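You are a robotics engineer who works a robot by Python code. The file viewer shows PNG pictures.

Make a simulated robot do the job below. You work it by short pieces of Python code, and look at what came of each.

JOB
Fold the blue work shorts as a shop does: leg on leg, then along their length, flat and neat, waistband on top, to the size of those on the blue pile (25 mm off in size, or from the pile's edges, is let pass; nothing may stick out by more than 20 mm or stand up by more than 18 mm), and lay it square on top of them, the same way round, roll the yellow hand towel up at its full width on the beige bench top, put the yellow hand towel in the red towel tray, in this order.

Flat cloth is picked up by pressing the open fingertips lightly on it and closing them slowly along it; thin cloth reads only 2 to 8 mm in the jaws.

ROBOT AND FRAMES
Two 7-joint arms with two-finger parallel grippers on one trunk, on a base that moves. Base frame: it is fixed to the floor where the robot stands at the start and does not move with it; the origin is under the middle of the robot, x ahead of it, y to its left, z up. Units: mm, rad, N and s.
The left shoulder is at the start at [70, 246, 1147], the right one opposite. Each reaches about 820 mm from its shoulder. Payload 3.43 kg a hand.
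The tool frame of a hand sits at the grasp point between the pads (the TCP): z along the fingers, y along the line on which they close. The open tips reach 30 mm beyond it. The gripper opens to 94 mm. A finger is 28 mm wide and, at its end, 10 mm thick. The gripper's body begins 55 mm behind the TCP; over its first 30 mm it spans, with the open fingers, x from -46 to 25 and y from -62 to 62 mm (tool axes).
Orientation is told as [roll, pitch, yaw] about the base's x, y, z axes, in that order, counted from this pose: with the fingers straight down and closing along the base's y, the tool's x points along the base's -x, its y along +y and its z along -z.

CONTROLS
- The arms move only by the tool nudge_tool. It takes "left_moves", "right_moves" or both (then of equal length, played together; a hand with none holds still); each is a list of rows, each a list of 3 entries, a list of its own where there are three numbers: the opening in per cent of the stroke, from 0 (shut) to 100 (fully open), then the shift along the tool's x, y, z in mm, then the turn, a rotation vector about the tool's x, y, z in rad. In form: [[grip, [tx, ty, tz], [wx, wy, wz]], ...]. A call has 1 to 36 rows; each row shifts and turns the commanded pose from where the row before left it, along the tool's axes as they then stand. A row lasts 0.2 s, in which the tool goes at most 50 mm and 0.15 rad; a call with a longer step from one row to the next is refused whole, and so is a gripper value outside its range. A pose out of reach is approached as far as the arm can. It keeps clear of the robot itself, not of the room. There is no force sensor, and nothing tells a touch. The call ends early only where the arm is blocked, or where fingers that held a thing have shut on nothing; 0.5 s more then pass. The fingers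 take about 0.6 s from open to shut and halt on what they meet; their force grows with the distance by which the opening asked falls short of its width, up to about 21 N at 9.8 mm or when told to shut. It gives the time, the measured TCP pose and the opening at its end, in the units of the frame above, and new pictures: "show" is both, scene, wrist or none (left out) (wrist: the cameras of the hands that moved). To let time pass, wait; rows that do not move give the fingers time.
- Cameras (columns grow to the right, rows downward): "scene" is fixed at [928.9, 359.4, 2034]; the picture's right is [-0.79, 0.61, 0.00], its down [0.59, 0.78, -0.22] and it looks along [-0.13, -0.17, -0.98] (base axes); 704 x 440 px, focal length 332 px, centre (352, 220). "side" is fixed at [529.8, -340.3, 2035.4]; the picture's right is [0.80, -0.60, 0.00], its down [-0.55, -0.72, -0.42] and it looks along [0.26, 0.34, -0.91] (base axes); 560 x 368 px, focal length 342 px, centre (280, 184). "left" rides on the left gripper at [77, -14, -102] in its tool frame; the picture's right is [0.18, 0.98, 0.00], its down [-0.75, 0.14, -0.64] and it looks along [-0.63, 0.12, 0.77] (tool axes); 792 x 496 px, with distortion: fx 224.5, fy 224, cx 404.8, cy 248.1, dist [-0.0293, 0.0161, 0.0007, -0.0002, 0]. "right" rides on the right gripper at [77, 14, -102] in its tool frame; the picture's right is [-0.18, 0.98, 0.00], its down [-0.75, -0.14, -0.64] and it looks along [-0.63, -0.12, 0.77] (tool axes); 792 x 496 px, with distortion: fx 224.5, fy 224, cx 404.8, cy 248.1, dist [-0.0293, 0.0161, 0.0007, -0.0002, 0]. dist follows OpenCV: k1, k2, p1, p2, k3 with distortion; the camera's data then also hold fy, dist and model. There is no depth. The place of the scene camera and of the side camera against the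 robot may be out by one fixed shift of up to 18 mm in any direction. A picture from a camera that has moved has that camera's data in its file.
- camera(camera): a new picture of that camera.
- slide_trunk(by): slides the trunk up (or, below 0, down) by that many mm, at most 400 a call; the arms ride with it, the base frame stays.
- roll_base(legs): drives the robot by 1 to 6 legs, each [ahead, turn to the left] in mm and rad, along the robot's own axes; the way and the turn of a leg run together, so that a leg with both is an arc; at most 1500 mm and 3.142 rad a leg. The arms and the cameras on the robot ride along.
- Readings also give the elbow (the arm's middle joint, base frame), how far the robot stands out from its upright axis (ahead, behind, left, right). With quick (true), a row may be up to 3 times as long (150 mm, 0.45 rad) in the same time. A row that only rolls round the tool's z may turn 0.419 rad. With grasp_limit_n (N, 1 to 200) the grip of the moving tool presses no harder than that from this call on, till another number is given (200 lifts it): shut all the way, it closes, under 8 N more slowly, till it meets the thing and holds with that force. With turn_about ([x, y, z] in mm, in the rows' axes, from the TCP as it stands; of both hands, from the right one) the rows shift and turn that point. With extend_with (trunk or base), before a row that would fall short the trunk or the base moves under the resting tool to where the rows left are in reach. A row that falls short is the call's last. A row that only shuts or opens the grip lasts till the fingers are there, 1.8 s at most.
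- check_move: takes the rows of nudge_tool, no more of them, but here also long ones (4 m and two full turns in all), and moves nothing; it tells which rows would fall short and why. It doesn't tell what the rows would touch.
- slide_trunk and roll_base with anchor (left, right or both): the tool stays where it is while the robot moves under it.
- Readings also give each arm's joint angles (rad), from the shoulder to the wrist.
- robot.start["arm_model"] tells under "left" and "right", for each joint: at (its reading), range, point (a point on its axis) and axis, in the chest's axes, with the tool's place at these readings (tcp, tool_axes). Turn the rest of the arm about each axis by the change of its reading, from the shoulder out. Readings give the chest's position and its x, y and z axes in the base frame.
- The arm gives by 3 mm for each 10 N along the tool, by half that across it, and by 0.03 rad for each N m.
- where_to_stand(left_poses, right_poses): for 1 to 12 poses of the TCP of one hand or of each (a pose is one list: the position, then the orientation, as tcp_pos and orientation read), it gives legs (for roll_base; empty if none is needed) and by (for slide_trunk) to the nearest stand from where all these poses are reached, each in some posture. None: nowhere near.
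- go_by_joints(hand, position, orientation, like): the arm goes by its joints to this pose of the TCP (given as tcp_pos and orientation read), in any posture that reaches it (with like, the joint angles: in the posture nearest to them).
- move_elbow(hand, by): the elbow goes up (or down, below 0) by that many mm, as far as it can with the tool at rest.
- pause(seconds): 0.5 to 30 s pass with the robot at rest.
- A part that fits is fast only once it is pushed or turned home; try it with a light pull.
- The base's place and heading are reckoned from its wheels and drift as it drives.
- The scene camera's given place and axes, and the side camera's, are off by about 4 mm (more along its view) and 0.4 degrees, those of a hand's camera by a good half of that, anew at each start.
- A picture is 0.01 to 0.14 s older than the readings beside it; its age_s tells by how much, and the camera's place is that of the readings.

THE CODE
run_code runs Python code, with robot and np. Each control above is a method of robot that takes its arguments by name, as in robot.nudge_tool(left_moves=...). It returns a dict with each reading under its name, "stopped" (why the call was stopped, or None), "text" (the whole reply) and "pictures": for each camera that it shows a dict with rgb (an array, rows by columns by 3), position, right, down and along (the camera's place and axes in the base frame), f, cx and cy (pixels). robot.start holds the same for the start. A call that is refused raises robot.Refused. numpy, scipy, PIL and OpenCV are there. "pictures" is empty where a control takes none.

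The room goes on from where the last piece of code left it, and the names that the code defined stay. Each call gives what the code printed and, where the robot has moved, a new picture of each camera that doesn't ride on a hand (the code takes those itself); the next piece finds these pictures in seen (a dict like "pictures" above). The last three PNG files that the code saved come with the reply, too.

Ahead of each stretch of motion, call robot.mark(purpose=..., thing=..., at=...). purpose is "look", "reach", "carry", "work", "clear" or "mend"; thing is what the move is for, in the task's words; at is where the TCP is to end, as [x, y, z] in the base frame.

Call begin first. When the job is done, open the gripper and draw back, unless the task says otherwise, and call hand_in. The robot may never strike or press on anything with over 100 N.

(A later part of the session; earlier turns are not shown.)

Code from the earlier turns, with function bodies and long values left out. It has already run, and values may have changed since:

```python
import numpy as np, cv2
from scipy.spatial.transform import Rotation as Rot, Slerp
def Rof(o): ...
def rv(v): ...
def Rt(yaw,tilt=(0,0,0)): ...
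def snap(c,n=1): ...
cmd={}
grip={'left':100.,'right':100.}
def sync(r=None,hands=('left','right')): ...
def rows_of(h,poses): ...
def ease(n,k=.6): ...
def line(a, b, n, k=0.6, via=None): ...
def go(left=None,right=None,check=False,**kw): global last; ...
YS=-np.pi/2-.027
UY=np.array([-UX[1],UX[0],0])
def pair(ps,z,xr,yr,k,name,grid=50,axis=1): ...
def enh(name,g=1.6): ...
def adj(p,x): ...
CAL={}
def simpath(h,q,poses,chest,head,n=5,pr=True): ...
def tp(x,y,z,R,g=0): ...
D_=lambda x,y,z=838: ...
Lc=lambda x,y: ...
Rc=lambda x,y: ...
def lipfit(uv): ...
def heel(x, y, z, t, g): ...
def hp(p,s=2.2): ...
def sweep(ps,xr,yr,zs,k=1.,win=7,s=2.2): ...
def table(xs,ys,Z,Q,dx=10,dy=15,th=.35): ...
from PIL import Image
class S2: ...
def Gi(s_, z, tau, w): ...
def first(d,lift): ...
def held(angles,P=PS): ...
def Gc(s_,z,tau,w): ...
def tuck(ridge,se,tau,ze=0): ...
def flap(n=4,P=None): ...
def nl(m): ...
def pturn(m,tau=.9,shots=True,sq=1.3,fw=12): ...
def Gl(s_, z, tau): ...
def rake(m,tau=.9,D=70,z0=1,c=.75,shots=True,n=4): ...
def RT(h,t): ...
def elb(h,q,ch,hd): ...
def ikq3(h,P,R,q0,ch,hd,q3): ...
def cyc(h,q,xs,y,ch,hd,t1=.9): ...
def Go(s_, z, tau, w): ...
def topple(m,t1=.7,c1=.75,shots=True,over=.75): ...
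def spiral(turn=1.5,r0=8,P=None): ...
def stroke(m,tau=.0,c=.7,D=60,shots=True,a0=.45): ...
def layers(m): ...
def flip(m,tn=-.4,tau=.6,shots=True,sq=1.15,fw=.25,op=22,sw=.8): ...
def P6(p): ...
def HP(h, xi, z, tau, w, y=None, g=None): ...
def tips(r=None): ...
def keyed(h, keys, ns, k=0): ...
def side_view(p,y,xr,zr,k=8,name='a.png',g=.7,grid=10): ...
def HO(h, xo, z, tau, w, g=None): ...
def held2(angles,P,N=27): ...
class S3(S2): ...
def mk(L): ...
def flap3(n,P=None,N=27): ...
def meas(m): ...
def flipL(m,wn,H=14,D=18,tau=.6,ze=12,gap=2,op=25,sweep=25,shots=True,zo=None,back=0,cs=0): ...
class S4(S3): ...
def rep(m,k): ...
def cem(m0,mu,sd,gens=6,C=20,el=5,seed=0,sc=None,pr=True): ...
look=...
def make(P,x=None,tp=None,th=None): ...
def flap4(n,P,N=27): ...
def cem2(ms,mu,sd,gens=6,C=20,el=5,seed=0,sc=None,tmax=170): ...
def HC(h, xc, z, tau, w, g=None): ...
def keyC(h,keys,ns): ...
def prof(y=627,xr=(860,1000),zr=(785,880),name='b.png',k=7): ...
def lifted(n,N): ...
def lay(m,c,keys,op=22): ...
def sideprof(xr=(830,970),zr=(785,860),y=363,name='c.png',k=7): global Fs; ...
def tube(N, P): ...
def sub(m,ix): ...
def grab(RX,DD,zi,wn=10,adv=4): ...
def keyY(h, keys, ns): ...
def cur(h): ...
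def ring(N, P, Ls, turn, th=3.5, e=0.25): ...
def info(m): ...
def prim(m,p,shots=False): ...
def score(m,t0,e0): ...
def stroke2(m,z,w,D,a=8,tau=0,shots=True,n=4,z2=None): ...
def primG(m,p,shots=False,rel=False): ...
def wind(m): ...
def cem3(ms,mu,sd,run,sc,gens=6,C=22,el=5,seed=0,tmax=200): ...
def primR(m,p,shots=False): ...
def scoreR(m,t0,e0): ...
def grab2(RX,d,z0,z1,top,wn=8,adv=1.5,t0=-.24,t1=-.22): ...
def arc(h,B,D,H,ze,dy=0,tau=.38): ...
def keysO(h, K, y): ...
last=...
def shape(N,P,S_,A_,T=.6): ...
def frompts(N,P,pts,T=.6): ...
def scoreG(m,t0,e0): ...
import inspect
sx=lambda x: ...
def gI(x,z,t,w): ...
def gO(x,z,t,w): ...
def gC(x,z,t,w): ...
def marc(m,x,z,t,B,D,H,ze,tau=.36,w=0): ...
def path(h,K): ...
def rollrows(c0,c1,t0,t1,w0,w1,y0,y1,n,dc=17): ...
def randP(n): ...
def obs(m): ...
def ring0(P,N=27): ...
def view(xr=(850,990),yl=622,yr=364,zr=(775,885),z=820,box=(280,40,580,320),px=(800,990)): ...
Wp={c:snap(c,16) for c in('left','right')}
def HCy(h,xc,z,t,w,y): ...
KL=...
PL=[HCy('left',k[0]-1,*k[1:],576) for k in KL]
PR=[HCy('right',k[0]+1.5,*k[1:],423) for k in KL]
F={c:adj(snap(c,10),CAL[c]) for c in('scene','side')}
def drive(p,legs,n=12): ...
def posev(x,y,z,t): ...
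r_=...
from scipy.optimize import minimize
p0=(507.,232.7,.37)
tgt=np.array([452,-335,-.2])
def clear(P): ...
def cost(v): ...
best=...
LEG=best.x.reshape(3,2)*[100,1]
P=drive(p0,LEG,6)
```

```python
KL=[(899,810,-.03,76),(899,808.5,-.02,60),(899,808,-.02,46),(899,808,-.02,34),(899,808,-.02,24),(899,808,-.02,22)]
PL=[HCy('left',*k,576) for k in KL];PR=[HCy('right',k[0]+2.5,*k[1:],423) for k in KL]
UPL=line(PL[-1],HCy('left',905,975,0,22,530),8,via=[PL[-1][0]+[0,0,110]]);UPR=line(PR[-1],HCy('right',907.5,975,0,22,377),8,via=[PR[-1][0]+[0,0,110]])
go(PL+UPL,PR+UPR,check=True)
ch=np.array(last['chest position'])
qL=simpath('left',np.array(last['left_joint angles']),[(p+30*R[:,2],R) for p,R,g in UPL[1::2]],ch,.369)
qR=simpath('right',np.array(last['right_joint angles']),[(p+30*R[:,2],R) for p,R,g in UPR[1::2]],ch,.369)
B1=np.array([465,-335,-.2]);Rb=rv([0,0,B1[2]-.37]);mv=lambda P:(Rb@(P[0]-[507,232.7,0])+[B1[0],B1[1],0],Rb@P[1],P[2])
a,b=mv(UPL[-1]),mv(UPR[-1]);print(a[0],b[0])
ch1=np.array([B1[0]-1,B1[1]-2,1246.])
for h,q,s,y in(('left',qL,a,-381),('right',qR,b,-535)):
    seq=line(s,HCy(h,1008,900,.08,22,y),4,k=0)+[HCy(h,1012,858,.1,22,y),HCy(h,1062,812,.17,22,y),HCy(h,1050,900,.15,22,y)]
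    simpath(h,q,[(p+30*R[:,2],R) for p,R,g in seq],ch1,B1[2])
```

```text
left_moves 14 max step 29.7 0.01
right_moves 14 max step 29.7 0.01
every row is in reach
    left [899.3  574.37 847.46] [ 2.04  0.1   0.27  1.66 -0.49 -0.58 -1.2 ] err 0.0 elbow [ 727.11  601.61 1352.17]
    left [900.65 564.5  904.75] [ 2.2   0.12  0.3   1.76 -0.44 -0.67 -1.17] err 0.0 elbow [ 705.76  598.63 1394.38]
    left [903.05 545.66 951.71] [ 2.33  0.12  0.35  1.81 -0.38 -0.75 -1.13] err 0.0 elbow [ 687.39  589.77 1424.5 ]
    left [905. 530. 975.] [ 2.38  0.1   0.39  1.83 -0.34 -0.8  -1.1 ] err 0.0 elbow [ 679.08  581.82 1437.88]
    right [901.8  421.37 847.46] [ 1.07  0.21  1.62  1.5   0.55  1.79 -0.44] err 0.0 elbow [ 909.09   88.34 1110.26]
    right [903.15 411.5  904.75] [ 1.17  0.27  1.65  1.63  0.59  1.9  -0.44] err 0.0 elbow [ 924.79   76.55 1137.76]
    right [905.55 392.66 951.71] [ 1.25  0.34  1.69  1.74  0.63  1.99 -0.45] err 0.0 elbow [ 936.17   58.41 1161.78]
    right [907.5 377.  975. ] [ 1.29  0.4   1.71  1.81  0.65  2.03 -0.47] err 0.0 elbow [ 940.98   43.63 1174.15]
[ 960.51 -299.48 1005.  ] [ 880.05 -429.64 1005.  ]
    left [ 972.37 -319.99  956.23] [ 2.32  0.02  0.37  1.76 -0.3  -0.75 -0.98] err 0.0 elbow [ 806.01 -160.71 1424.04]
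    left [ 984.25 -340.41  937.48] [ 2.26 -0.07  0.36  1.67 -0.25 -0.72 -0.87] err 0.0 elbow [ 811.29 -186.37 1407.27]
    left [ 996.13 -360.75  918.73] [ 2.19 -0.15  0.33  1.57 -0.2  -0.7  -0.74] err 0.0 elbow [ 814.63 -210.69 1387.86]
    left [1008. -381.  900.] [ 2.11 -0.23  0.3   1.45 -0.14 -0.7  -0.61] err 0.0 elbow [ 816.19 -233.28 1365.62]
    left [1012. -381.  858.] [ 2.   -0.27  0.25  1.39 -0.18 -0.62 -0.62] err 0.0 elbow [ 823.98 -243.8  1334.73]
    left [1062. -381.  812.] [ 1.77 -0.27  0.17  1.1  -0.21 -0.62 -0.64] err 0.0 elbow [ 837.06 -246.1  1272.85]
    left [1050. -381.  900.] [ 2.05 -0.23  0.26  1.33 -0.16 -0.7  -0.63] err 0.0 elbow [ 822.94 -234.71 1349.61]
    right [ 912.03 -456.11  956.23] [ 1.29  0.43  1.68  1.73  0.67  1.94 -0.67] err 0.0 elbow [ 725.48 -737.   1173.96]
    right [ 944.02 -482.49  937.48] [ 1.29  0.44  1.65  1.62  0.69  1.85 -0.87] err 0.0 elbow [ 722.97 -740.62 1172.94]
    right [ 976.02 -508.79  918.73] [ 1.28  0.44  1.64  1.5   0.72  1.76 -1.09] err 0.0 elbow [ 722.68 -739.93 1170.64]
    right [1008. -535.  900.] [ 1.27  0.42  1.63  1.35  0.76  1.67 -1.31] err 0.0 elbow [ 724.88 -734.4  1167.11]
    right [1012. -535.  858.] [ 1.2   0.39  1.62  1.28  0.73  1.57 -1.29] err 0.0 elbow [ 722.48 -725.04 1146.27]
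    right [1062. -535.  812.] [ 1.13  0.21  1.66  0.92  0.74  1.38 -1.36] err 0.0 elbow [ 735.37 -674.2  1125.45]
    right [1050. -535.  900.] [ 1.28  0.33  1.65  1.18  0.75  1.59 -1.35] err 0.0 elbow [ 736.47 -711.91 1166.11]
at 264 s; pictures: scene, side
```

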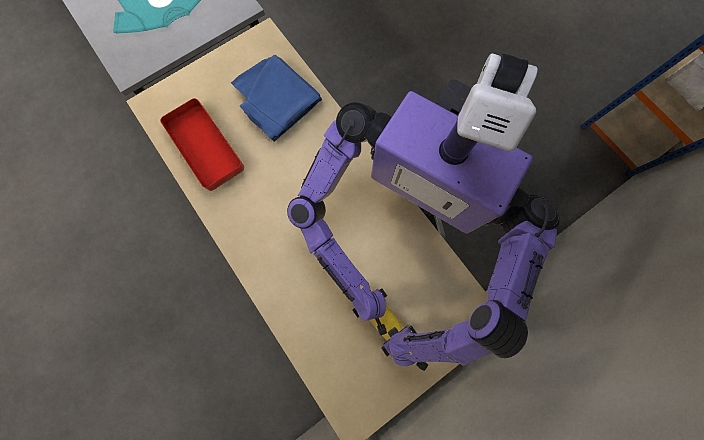

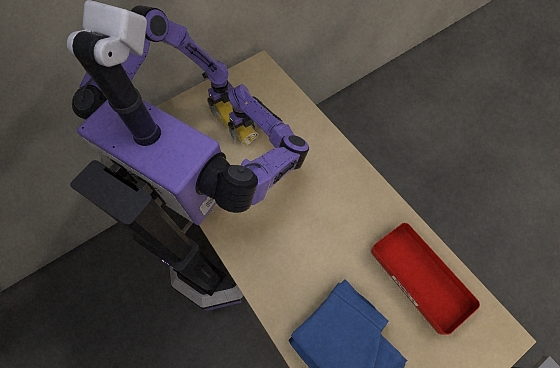

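```python
last=robot.pause(seconds=2.0)
Wq={c:snap(c,4) for c in('left','right')}
pair([Wq['left'],Wq['right']],826,(800,990),(340,650),2.6,'/tmp/free.bmp',grid=10,axis=1)
robot.mark(purpose="reach",thing="yellow hand towel",at=[float(v) for v in PL[-1][0].round()])
r=go(PL,PR);tips()
view(xr=(830,970),yl=629,yr=366,zr=(780,900),box=(260,20,560,300),px=(800,990),z=835)
Image.fromarray(np.vstack([np.array(Image.open('/tmp/free.bmp')),np.array(Image.open('c.png'))])).save('c.png')
```

```text
t 268.8 stopped None base [507.0, 232.7, 0.37]
  left [900.1, 576.0, 838.3] [-0.016, -0.002, -1.599] w 25.2 q [1.925, 0.079, 0.257, 1.576, -0.51, -0.534, -1.216] meas-cmd [0.5  0.02 0.31]
  right [902.4, 423.0, 838.2] [-0.019, 0.004, -1.597] w 25.2 q [1.007, 0.182, 1.611, 1.405, 0.534, 1.702, -0.443] meas-cmd [0.3  0.02 0.21]
   left near tip [887.  576.3 808.5] far tip [912.2 575.6 808.1] w 25.2 elbow [739.0, 601.0, 1320.0]
   right near tip [889.2 423.5 808.4] far tip [914.4 422.8 808. ] w 25.2 elbow [897.0, 93.0, 1093.0]
at 269 s; pictures: scene, side, a.png, b.png, c.png
```

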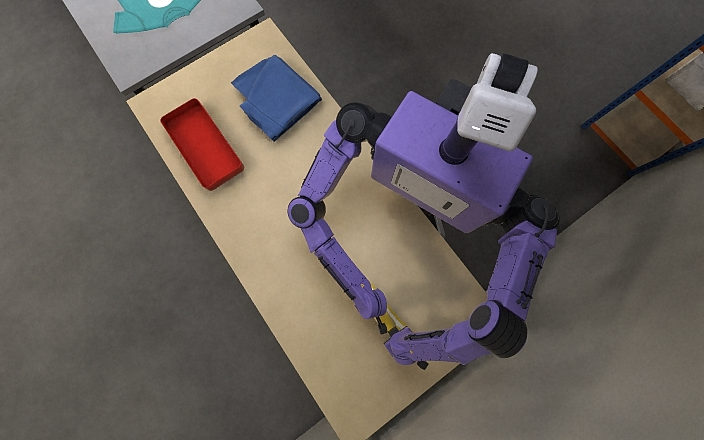

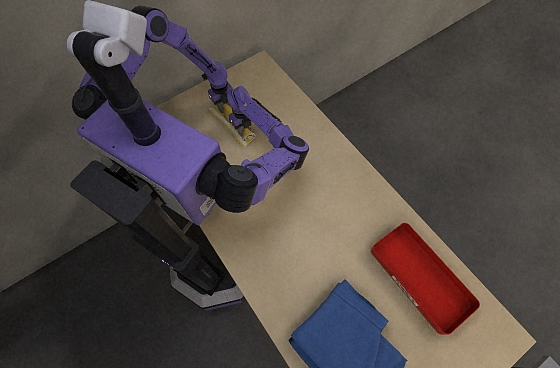

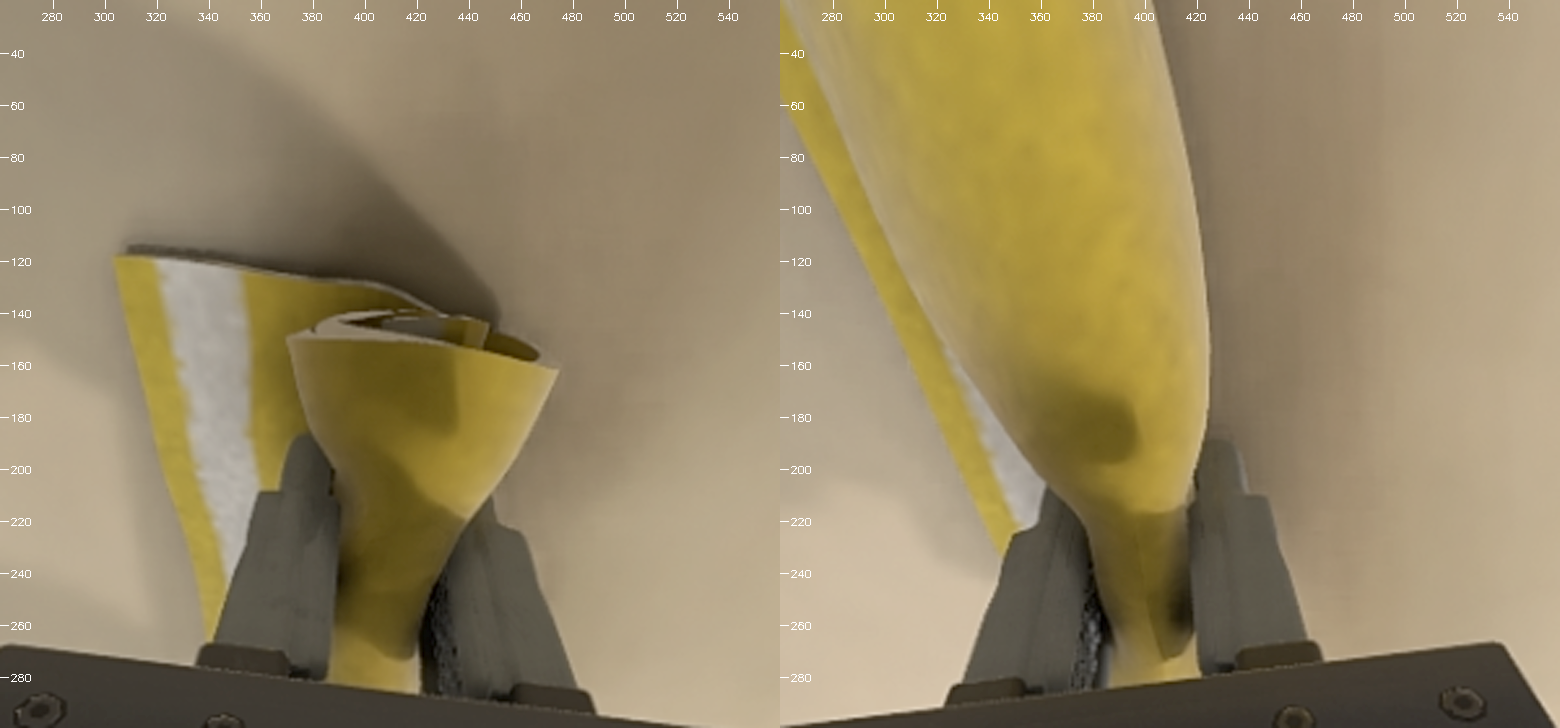

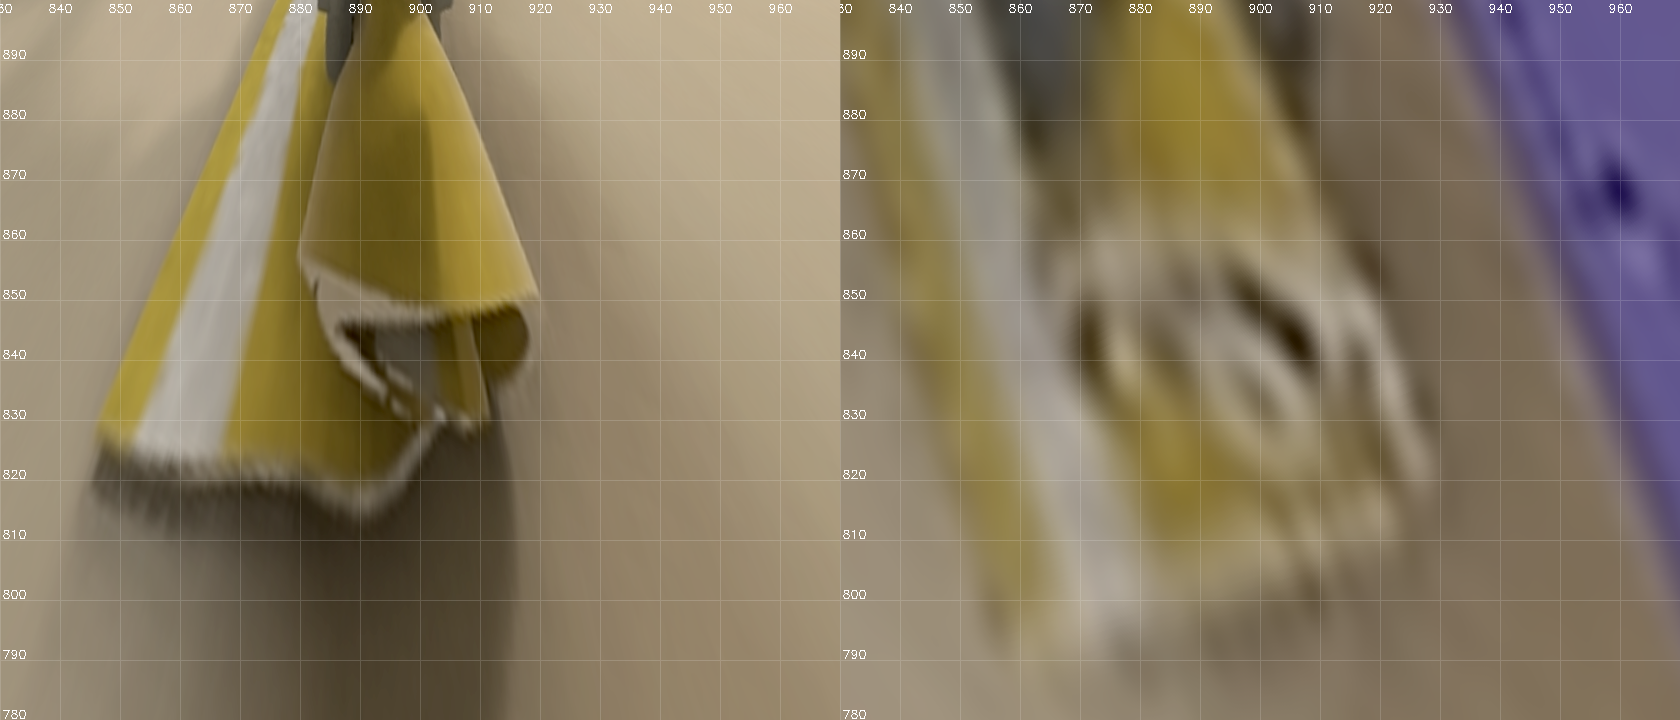

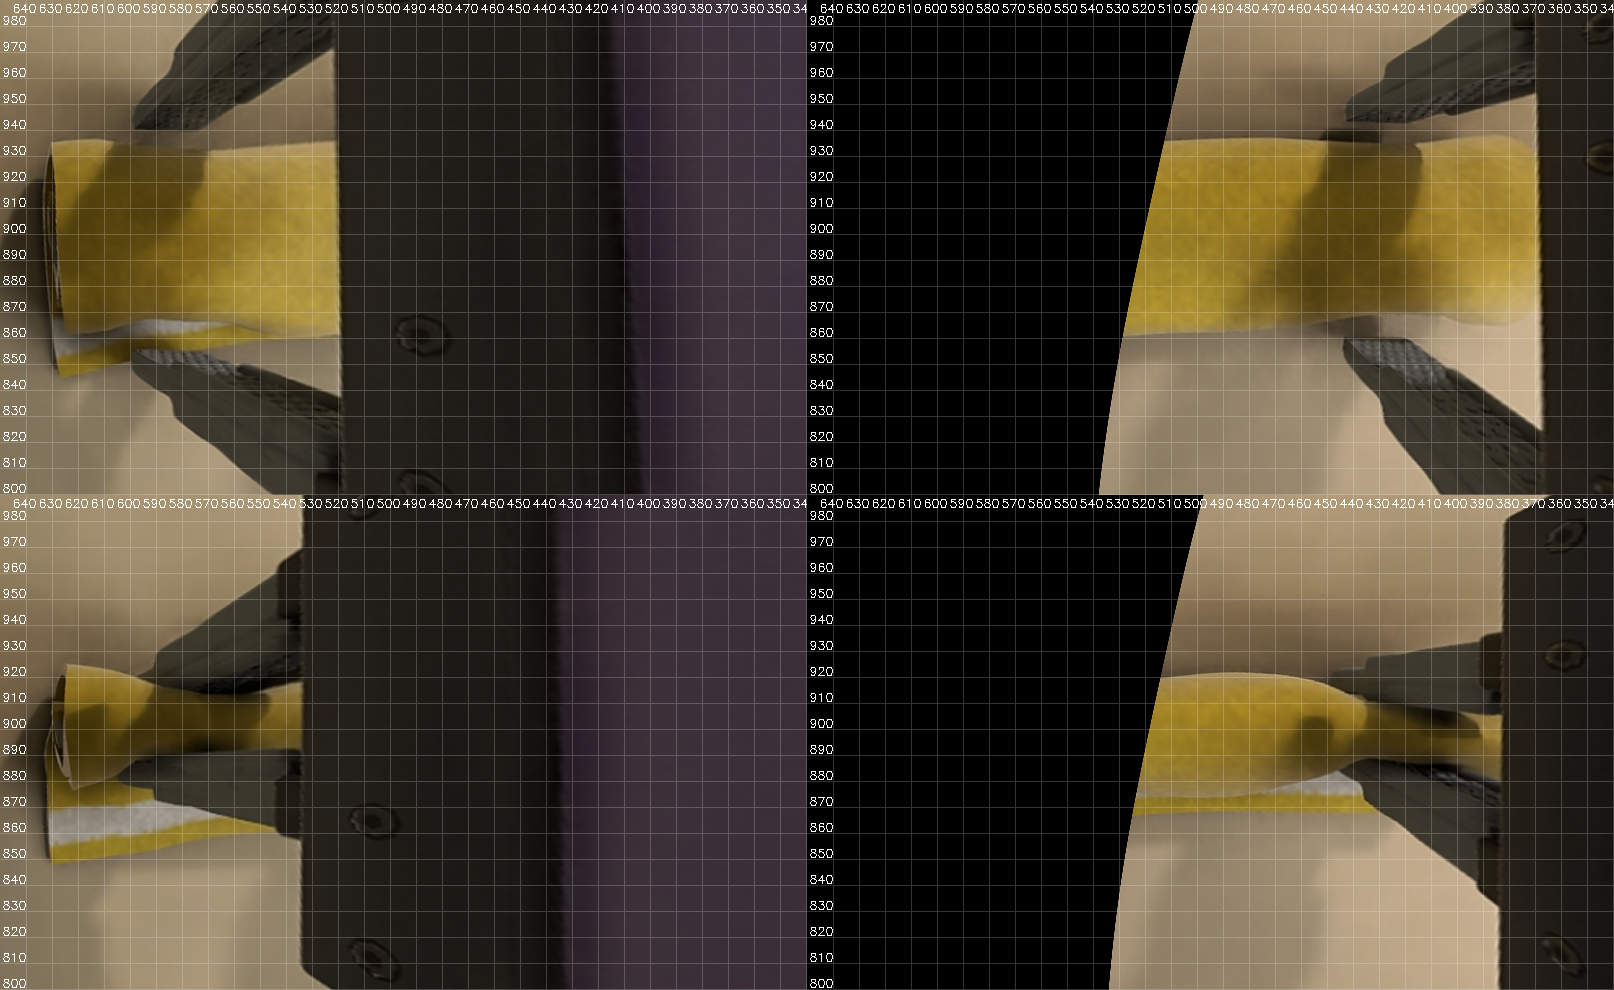

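```python
UPL=[(p,R,20/.94) for p,R,g in UPL];UPR=[(p,R,20/.94) for p,R,g in UPR]
robot.mark(purpose="carry",thing="yellow hand towel",at=[float(v) for v in UPL[-1][0].round()])
r=go(UPL,UPR);tips()
look((260,20,560,300))
F={c:adj(snap(c,8),CAL[c]) for c in('scene','side')}
side_view(F['side'],322,(830,990),(900,1070),k=5,name='b.png',g=.8)
side_view(Wp['left'],582,(830,990),(900,1070),k=5,name='c.png')
```

```text
t 271.2 stopped None base [507.0, 232.7, 0.37]
  left [904.9, 530.2, 1004.7] [-0.005, 0.0, -1.595] w 23.8 q [2.384, 0.103, 0.386, 1.829, -0.333, -0.803, -1.096] meas-cmd [-0.1  0.2 -0.3]
  right [907.9, 377.1, 1005.0] [-0.003, -0.002, -1.597] w 23.8 q [1.3, 0.398, 1.7, 1.81, 0.661, 2.025, -0.464] meas-cmd [0.4 0.1 0. ]
   left near tip [892.9 530.5 974.8] far tip [916.6 529.9 974.6] w 23.8 elbow [679.0, 581.0, 1438.0]
   right near tip [895.9 377.4 975. ] far tip [919.7 376.7 975. ] w 23.8 elbow [941.0, 43.0, 1176.0]
at 272 s; pictures: scene, side, a.png, b.png, c.png
```

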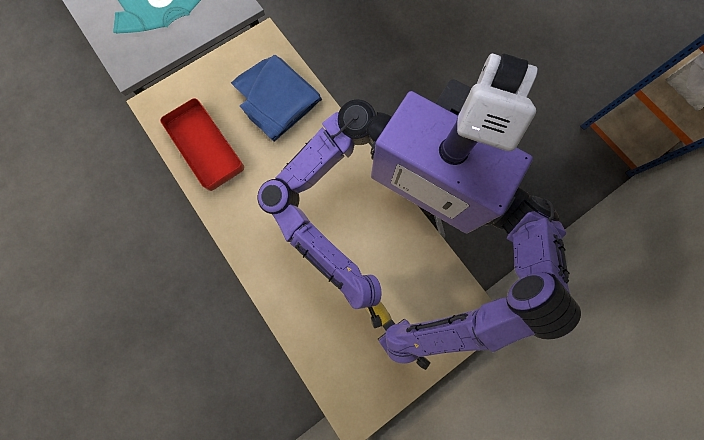

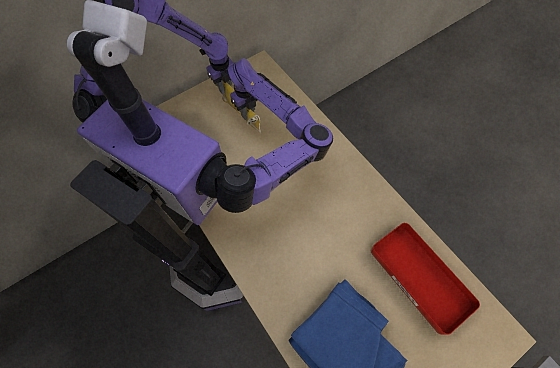

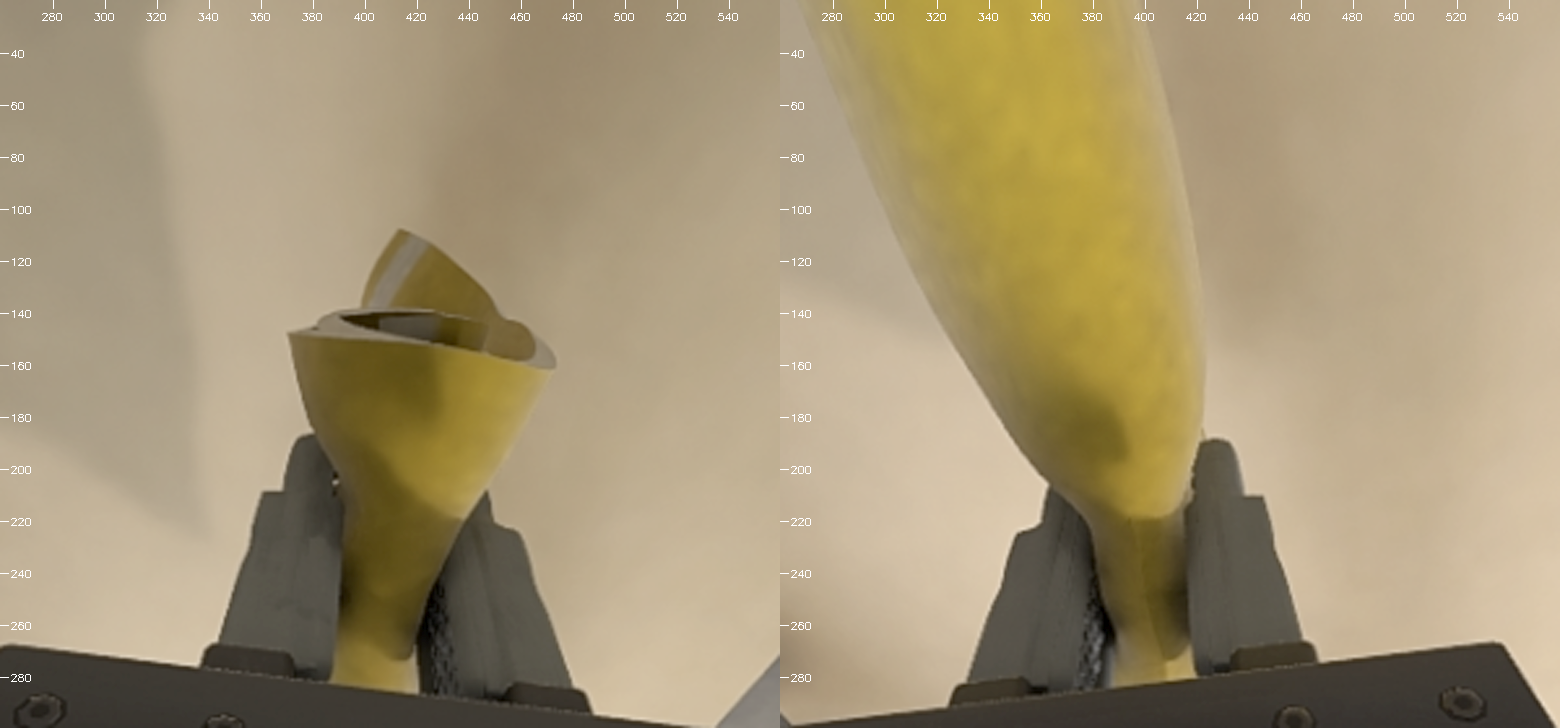

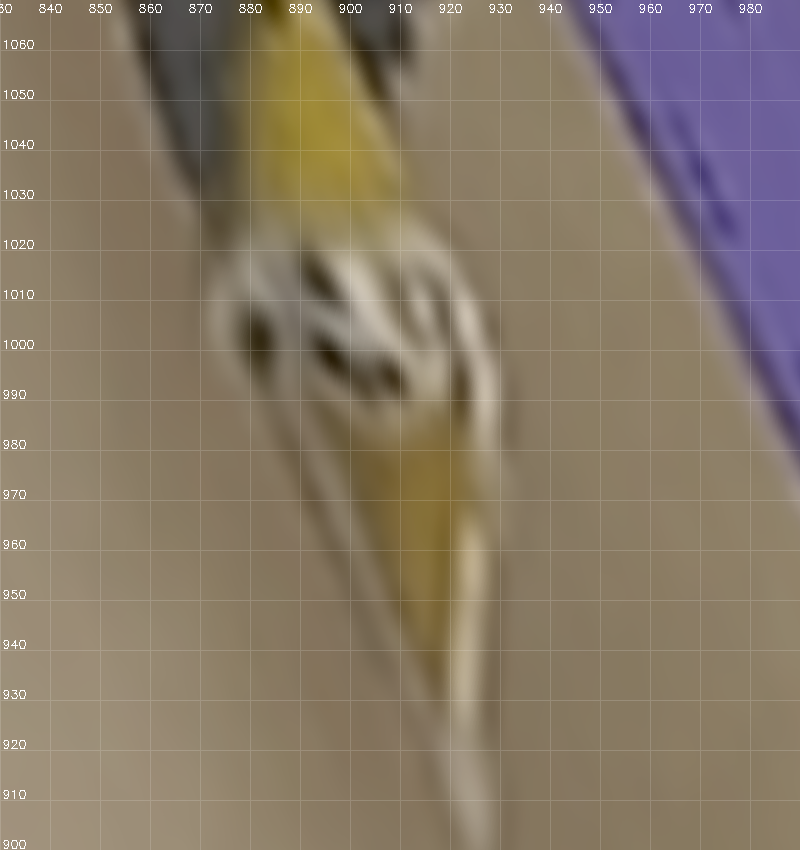

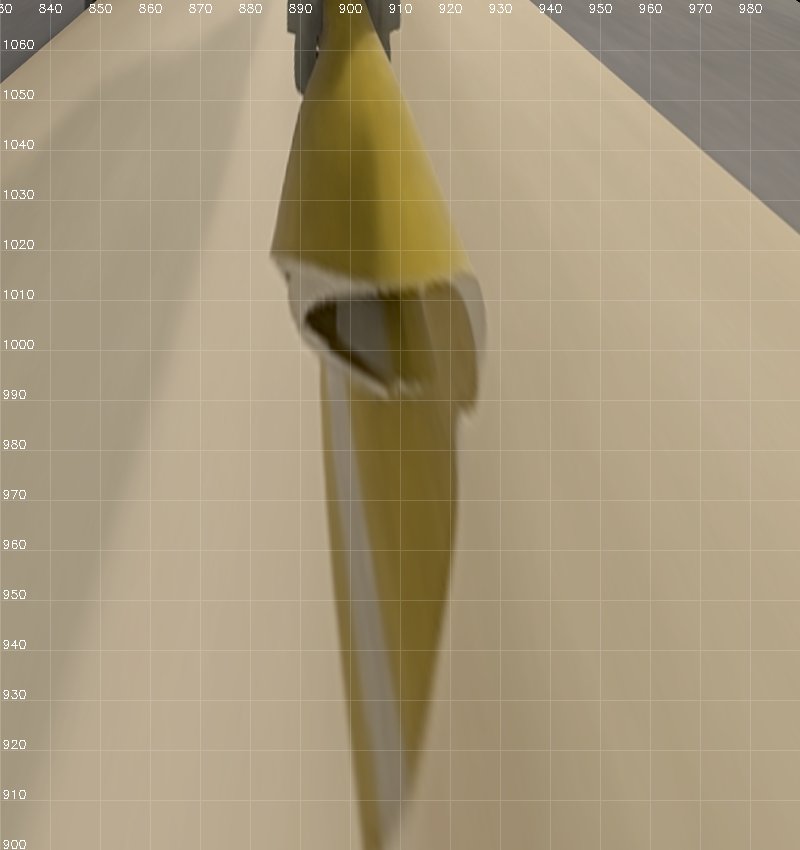

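```python
LEG=[[-672.,0.98],[0.,-1.55],[376.,0.]]
print(drive((507,232.7,.37),LEG)[-1])
rel={h:(rv([0,0,-.37])@(cmd[h][0]-[507,232.7,0]),rv([0,0,-.37])@cmd[h][1]) for h in('left','right')}
robot.mark(purpose="carry",thing="yellow hand towel",at=[950.,-297.,1005.])
r=robot.roll_base(legs=LEG);last=r;print(r['text']);sync();tips()
```

```text
[ 454.29 -331.27   -0.2 ]
time_s: 281.8
left_tcp_pos: [956.9, -256.9, 1006.0]
left_orientation: [0.0, 0.002, -2.126]
left_width: 22.6
left_joint angles: [2.384, 0.103, 0.386, 1.831, -0.337, -0.799, -1.1]
left_elbow: [789.0, -99.0, 1438.0]
right_tcp_pos: [882.2, -390.2, 1006.2]
right_orientation: [0.002, 0.0, -2.126]
right_width: 23.0
right_joint angles: [1.302, 0.396, 1.696, 1.81, 0.661, 2.025, -0.459]
right_elbow: [746.0, -695.0, 1177.0]
trunk travel left (down, up): [-827.0, 13.0]
robot x, y, heading: [460.8, -311.6, -0.154]
stands out: [540.0, 270.0, 320.0, 390.0]
chest position: [460.3, -315.5, 1246.6]
chest axes: [[0.9876, -0.1571, 0.0018], [0.1571, 0.9876, 0.0004], [-0.0019, -0.0001, 1.0]]
cut short: leg 1
   left near tip [ 947.3 -250.9  976. ] far tip [ 966.5 -262.8  976. ] w 22.6 elbow [789.0, -99.0, 1438.0]
   right near tip [ 872.5 -384.2  976.2] far tip [ 892.  -396.3  976.2] w 23.0 elbow [746.0, -695.0, 1177.0]
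at 282 s; pictures: scene, side
```

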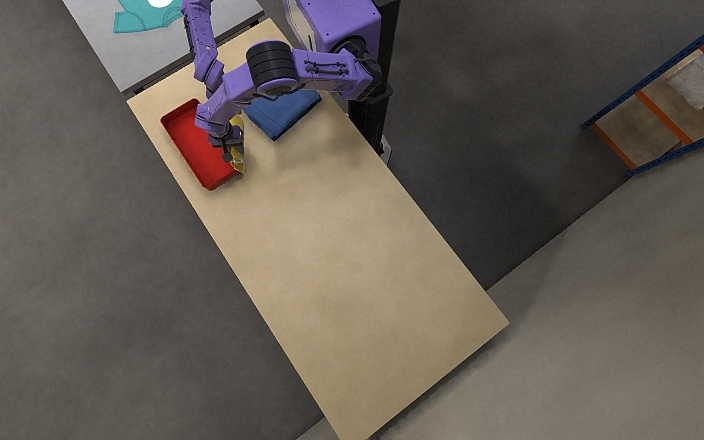

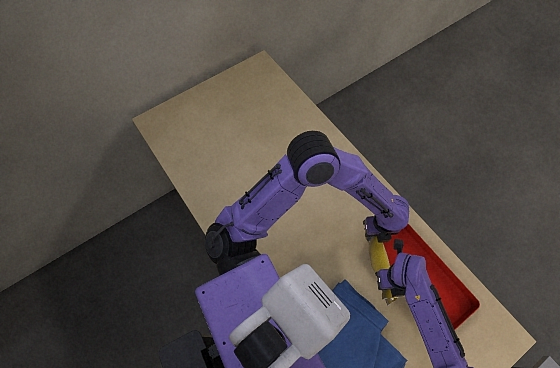

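```python
print({k:v for k,v in r.items() if k not in('pictures','text') and 'joint' not in k})
Wp={c:snap(c,8) for c in('left','right')}
Image.fromarray(np.hstack([Wp['left']['rgb'],Wp['right']['rgb']])).save('a.png')
pair([Wp['left'],Wp['right']],850,(880,1200),(-690,-230),1.8,'b.png',grid=20,axis=1)
s0=robot.start['pictures']['scene']['rgb'];s1=snap('scene',4)['rgb']
Image.fromarray(np.hstack([s0,s1])).save('c.png')
for h in Wp: print(h,np.round(Wp[h]['position'],1))
```

```text
{'stopped': None, 'time_s': 281.8, 'left_tcp_pos': [956.9, -256.9, 1006.0], 'left_orientation': [0.0, 0.002, -2.126], 'left_width': 22.6, 'left_elbow': [789.0, -99.0, 1438.0], 'right_tcp_pos': [882.2, -390.2, 1006.2], 'right_orientation': [0.002, 0.0, -2.126], 'right_width': 23.0, 'right_elbow': [746.0, -695.0, 1177.0], 'trunk travel left (down, up)': [-827.0, 13.0], 'robot x, y, heading': [460.8, -311.6, -0.154], 'stands out': [540.0, 270.0, 320.0, 390.0], 'chest position': [460.3, -315.5, 1246.6], 'chest axes': [[0.9876, -0.1571, 0.0018], [0.1571, 0.9876, 0.0004], [-0.0019, -0.0001, 1.0]], 'cut short': 'leg 1'}
left [ 987.1 -182.8 1107.2]
right [ 937.1 -333.3 1106.5]
at 283 s; pictures: a.png, b.png, c.png
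```

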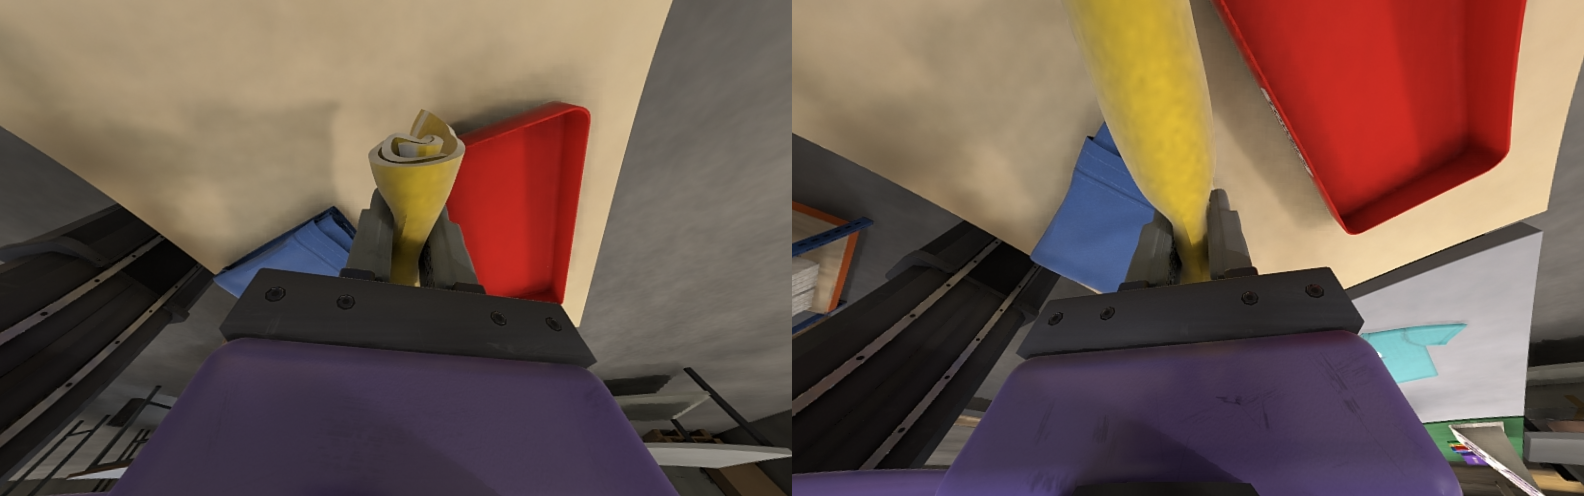

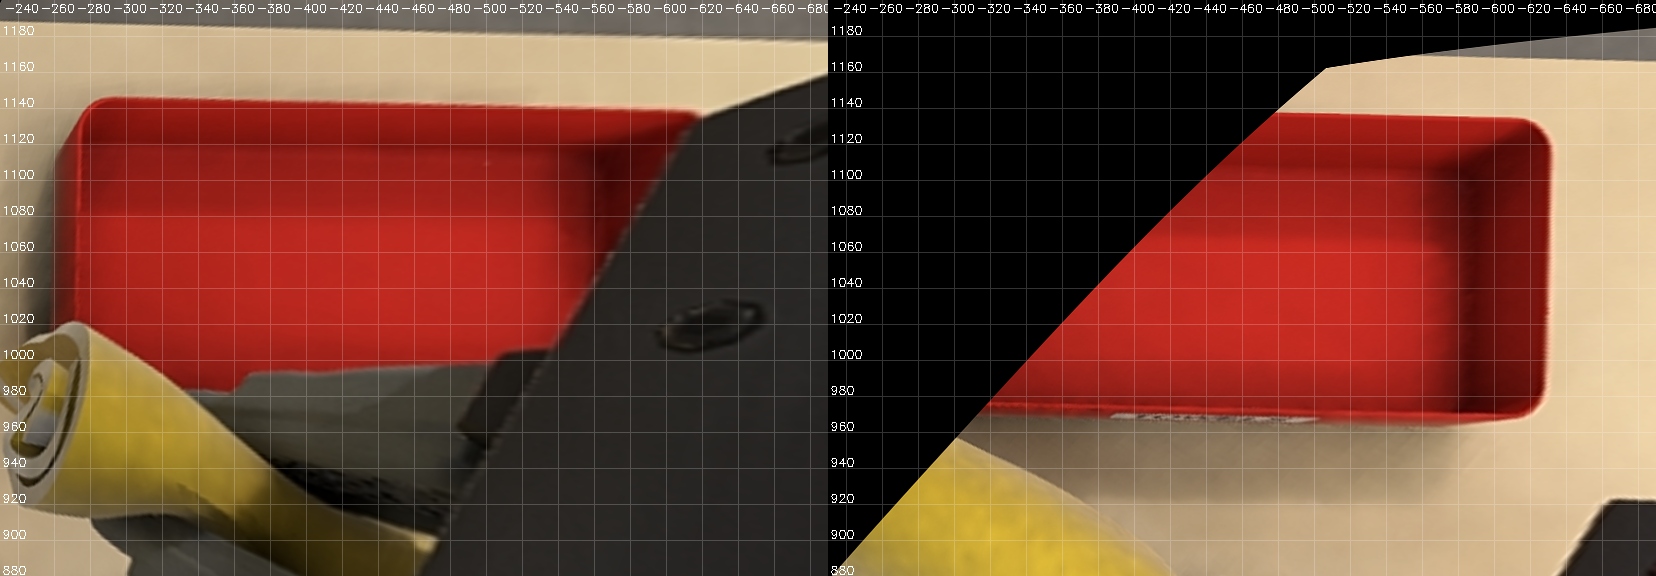

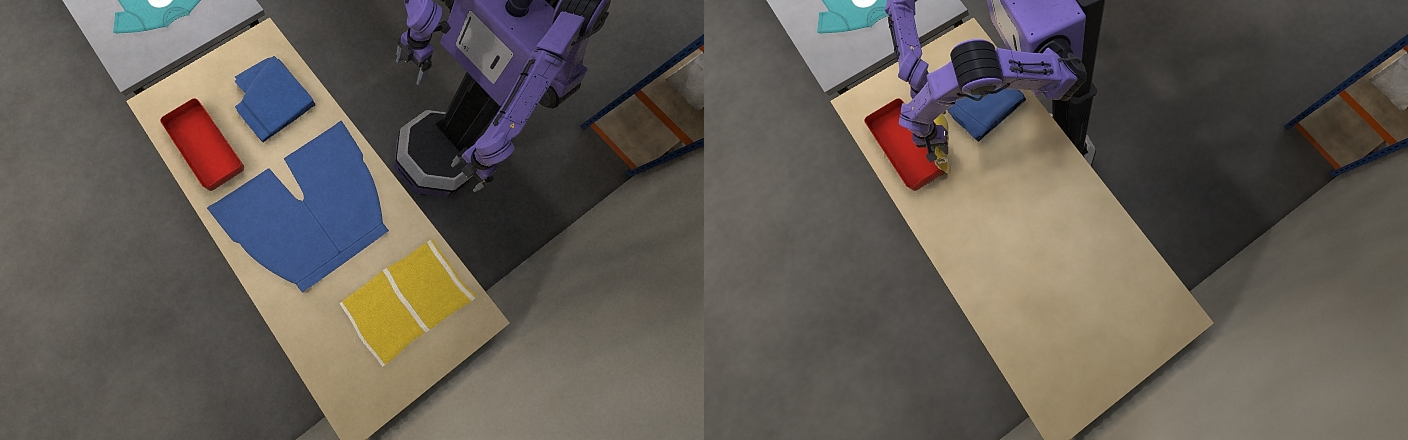

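```python
sync();g0=20/.94;grip['left']=grip['right']=g0
def pairpose(x,y,z,t,dyaw,w):
    Rz=rv([0,0,dyaw]);out=[]
    for s in(1,-1):
        p,R,g=HCy('left',0,z,t,w,0);o=np.array([s*(76.5*.027-1.25*0),s*76.5,0])
        out.append((Rz@(p+o)+[x,y,0],Rz@R,g))
    return out
mid=(cmd['left'][0]+cmd['right'][0])/2;d=cmd['left'][0]-cmd['right'][0]
yaw0=Rot.from_matrix(cmd['left'][1]@Rt(YS,0*UY).T).as_rotvec()[2];print(mid,np.linalg.norm(d),np.arctan2(-d[0],d[1]),yaw0)
# rigid motion of the pair, from where it is to over the tray
relp={h:(rv([0,0,-yaw0])@(cmd[h][0]-mid),rv([0,0,-yaw0])@cmd[h][1]) for h in('left','right')};print(relp['left'][0])
def rigid(x,y,z,t,yaw,w):
    # (x,y,z): middle between the two hands' fingertips
    Rr=rv([0,0,yaw])@rv(-t*UY);return {h:(Rr@(relp[h][0]+[0,0,30])+[x,y,z],Rr@relp[h][1],w/.94) for h in relp}
YAWF=np.arctan2(-(-.027),1)*-1-np.arctan2(-relp['left'][0][0],relp['left'][0][1]);print(YAWF)
C=np.array([[mid[0],mid[1],mid[2]-30],[985,-420,975],[1008,-449,965],[1008,-448,893]]);S=[]
for u in ease(10,.6):
    c=C
    while len(c)>1:c=c[:-1]*(1-u)+c[1:]*u
    v=min(1,u/.72);v=v*v*(3-2*v)*.5+v*.5
    S.append(rigid(*c[0],.06*u,yaw0+(YAWF*.5-yaw0)*v,20))
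PL=[s['left'] for s in S];PR=[s['right'] for s in S]
for a,b in zip(PL,PR): print((a[0]+30*a[1][:,2]).round(),(b[0]+30*b[1][:,2]).round())
go(PL,PR,check=True)
```

```text
[ 919.55 -323.55 1006.1 ] 152.80386120775873 -0.5107852408035115 -0.5282034954833061
[-1.33 76.39 -0.1 ]
-0.04441169654808174
[ 966. -271.  976.] [ 894. -406.  976.]
[ 977. -290.  975.] [ 912. -429.  975.]
[ 987. -311.  973.] [ 933. -454.  973.]
[ 994. -330.  968.] [ 957. -478.  969.]
[ 999. -347.  961.] [ 978. -498.  961.]
[1001. -359.  950.] [ 994. -511.  950.]
[1004. -366.  935.] [1003. -519.  936.]
[1007. -370.  919.] [1006. -523.  920.]
[1008. -371.  904.] [1007. -524.  905.]
[1008. -372.  893.] [1008. -524.  893.]
left_moves 10 max step 23.0 0.113
right_moves 10 max step 33.6 0.113
every row is in reach
at 283 s; pictures: scene, side
```

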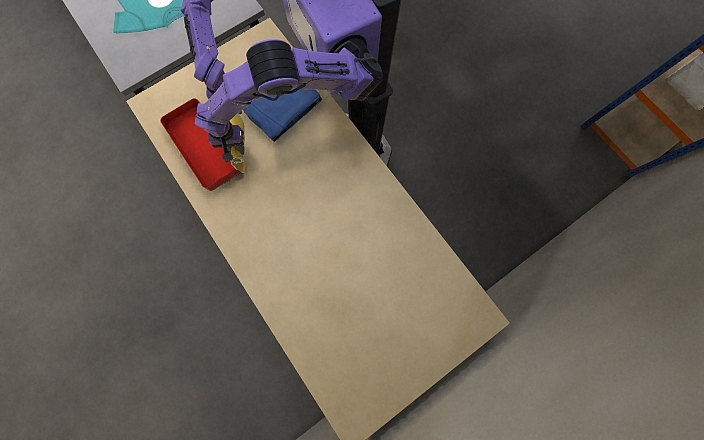

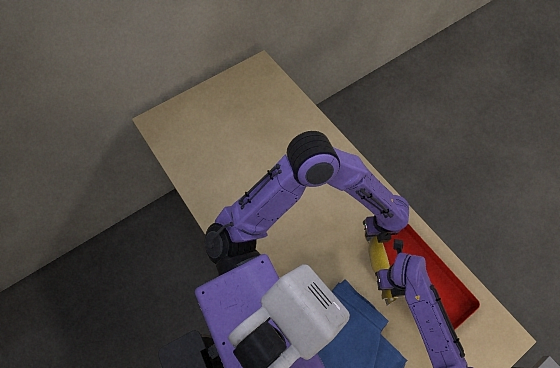

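```python
robot.mark(purpose="carry",thing="yellow hand towel",at=[float(v) for v in PL[-1][0].round()])
r=go(PL,PR);tips()
look((240,20,580,300),k=2.3)
pair([Wp['left'],Wp['right']],850,(930,1170),(-660,-250),2,'b.png',grid=20,axis=1)
F={c:adj(snap(c,8),CAL[c]) for c in('scene','side')}
side_view(F['scene'],-318,(940,1120),(790,980),k=4.5,name='c.png',g=.8)
```

```text
t 285.7 stopped None base [460.7, -311.6, -0.154]
  left [1009.0, -371.7, 921.9] [0.054, 0.0, -1.625] w 22.3 q [2.011, -0.248, 0.358, 1.3, -0.176, -0.81, -0.588] meas-cmd [ 2.42 -0.19 -0.74]
  right [1007.3, -524.9, 921.8] [0.061, 0.002, -1.621] w 22.8 q [1.262, 0.496, 1.625, 1.363, 0.784, 1.653, -1.29] meas-cmd [ 1.47 -0.59 -1.45]
   left near tip [ 999.5 -371.2  891.3] far tip [1021.7 -372.4  892.5] w 22.3 elbow [818.0, -205.0, 1341.0]
   right near tip [ 997.8 -524.4  891.2] far tip [1020.5 -525.5  892.6] w 22.8 elbow [729.0, -720.0, 1167.0]
at 286 s; pictures: scene, side, a.png, b.png, c.png
```

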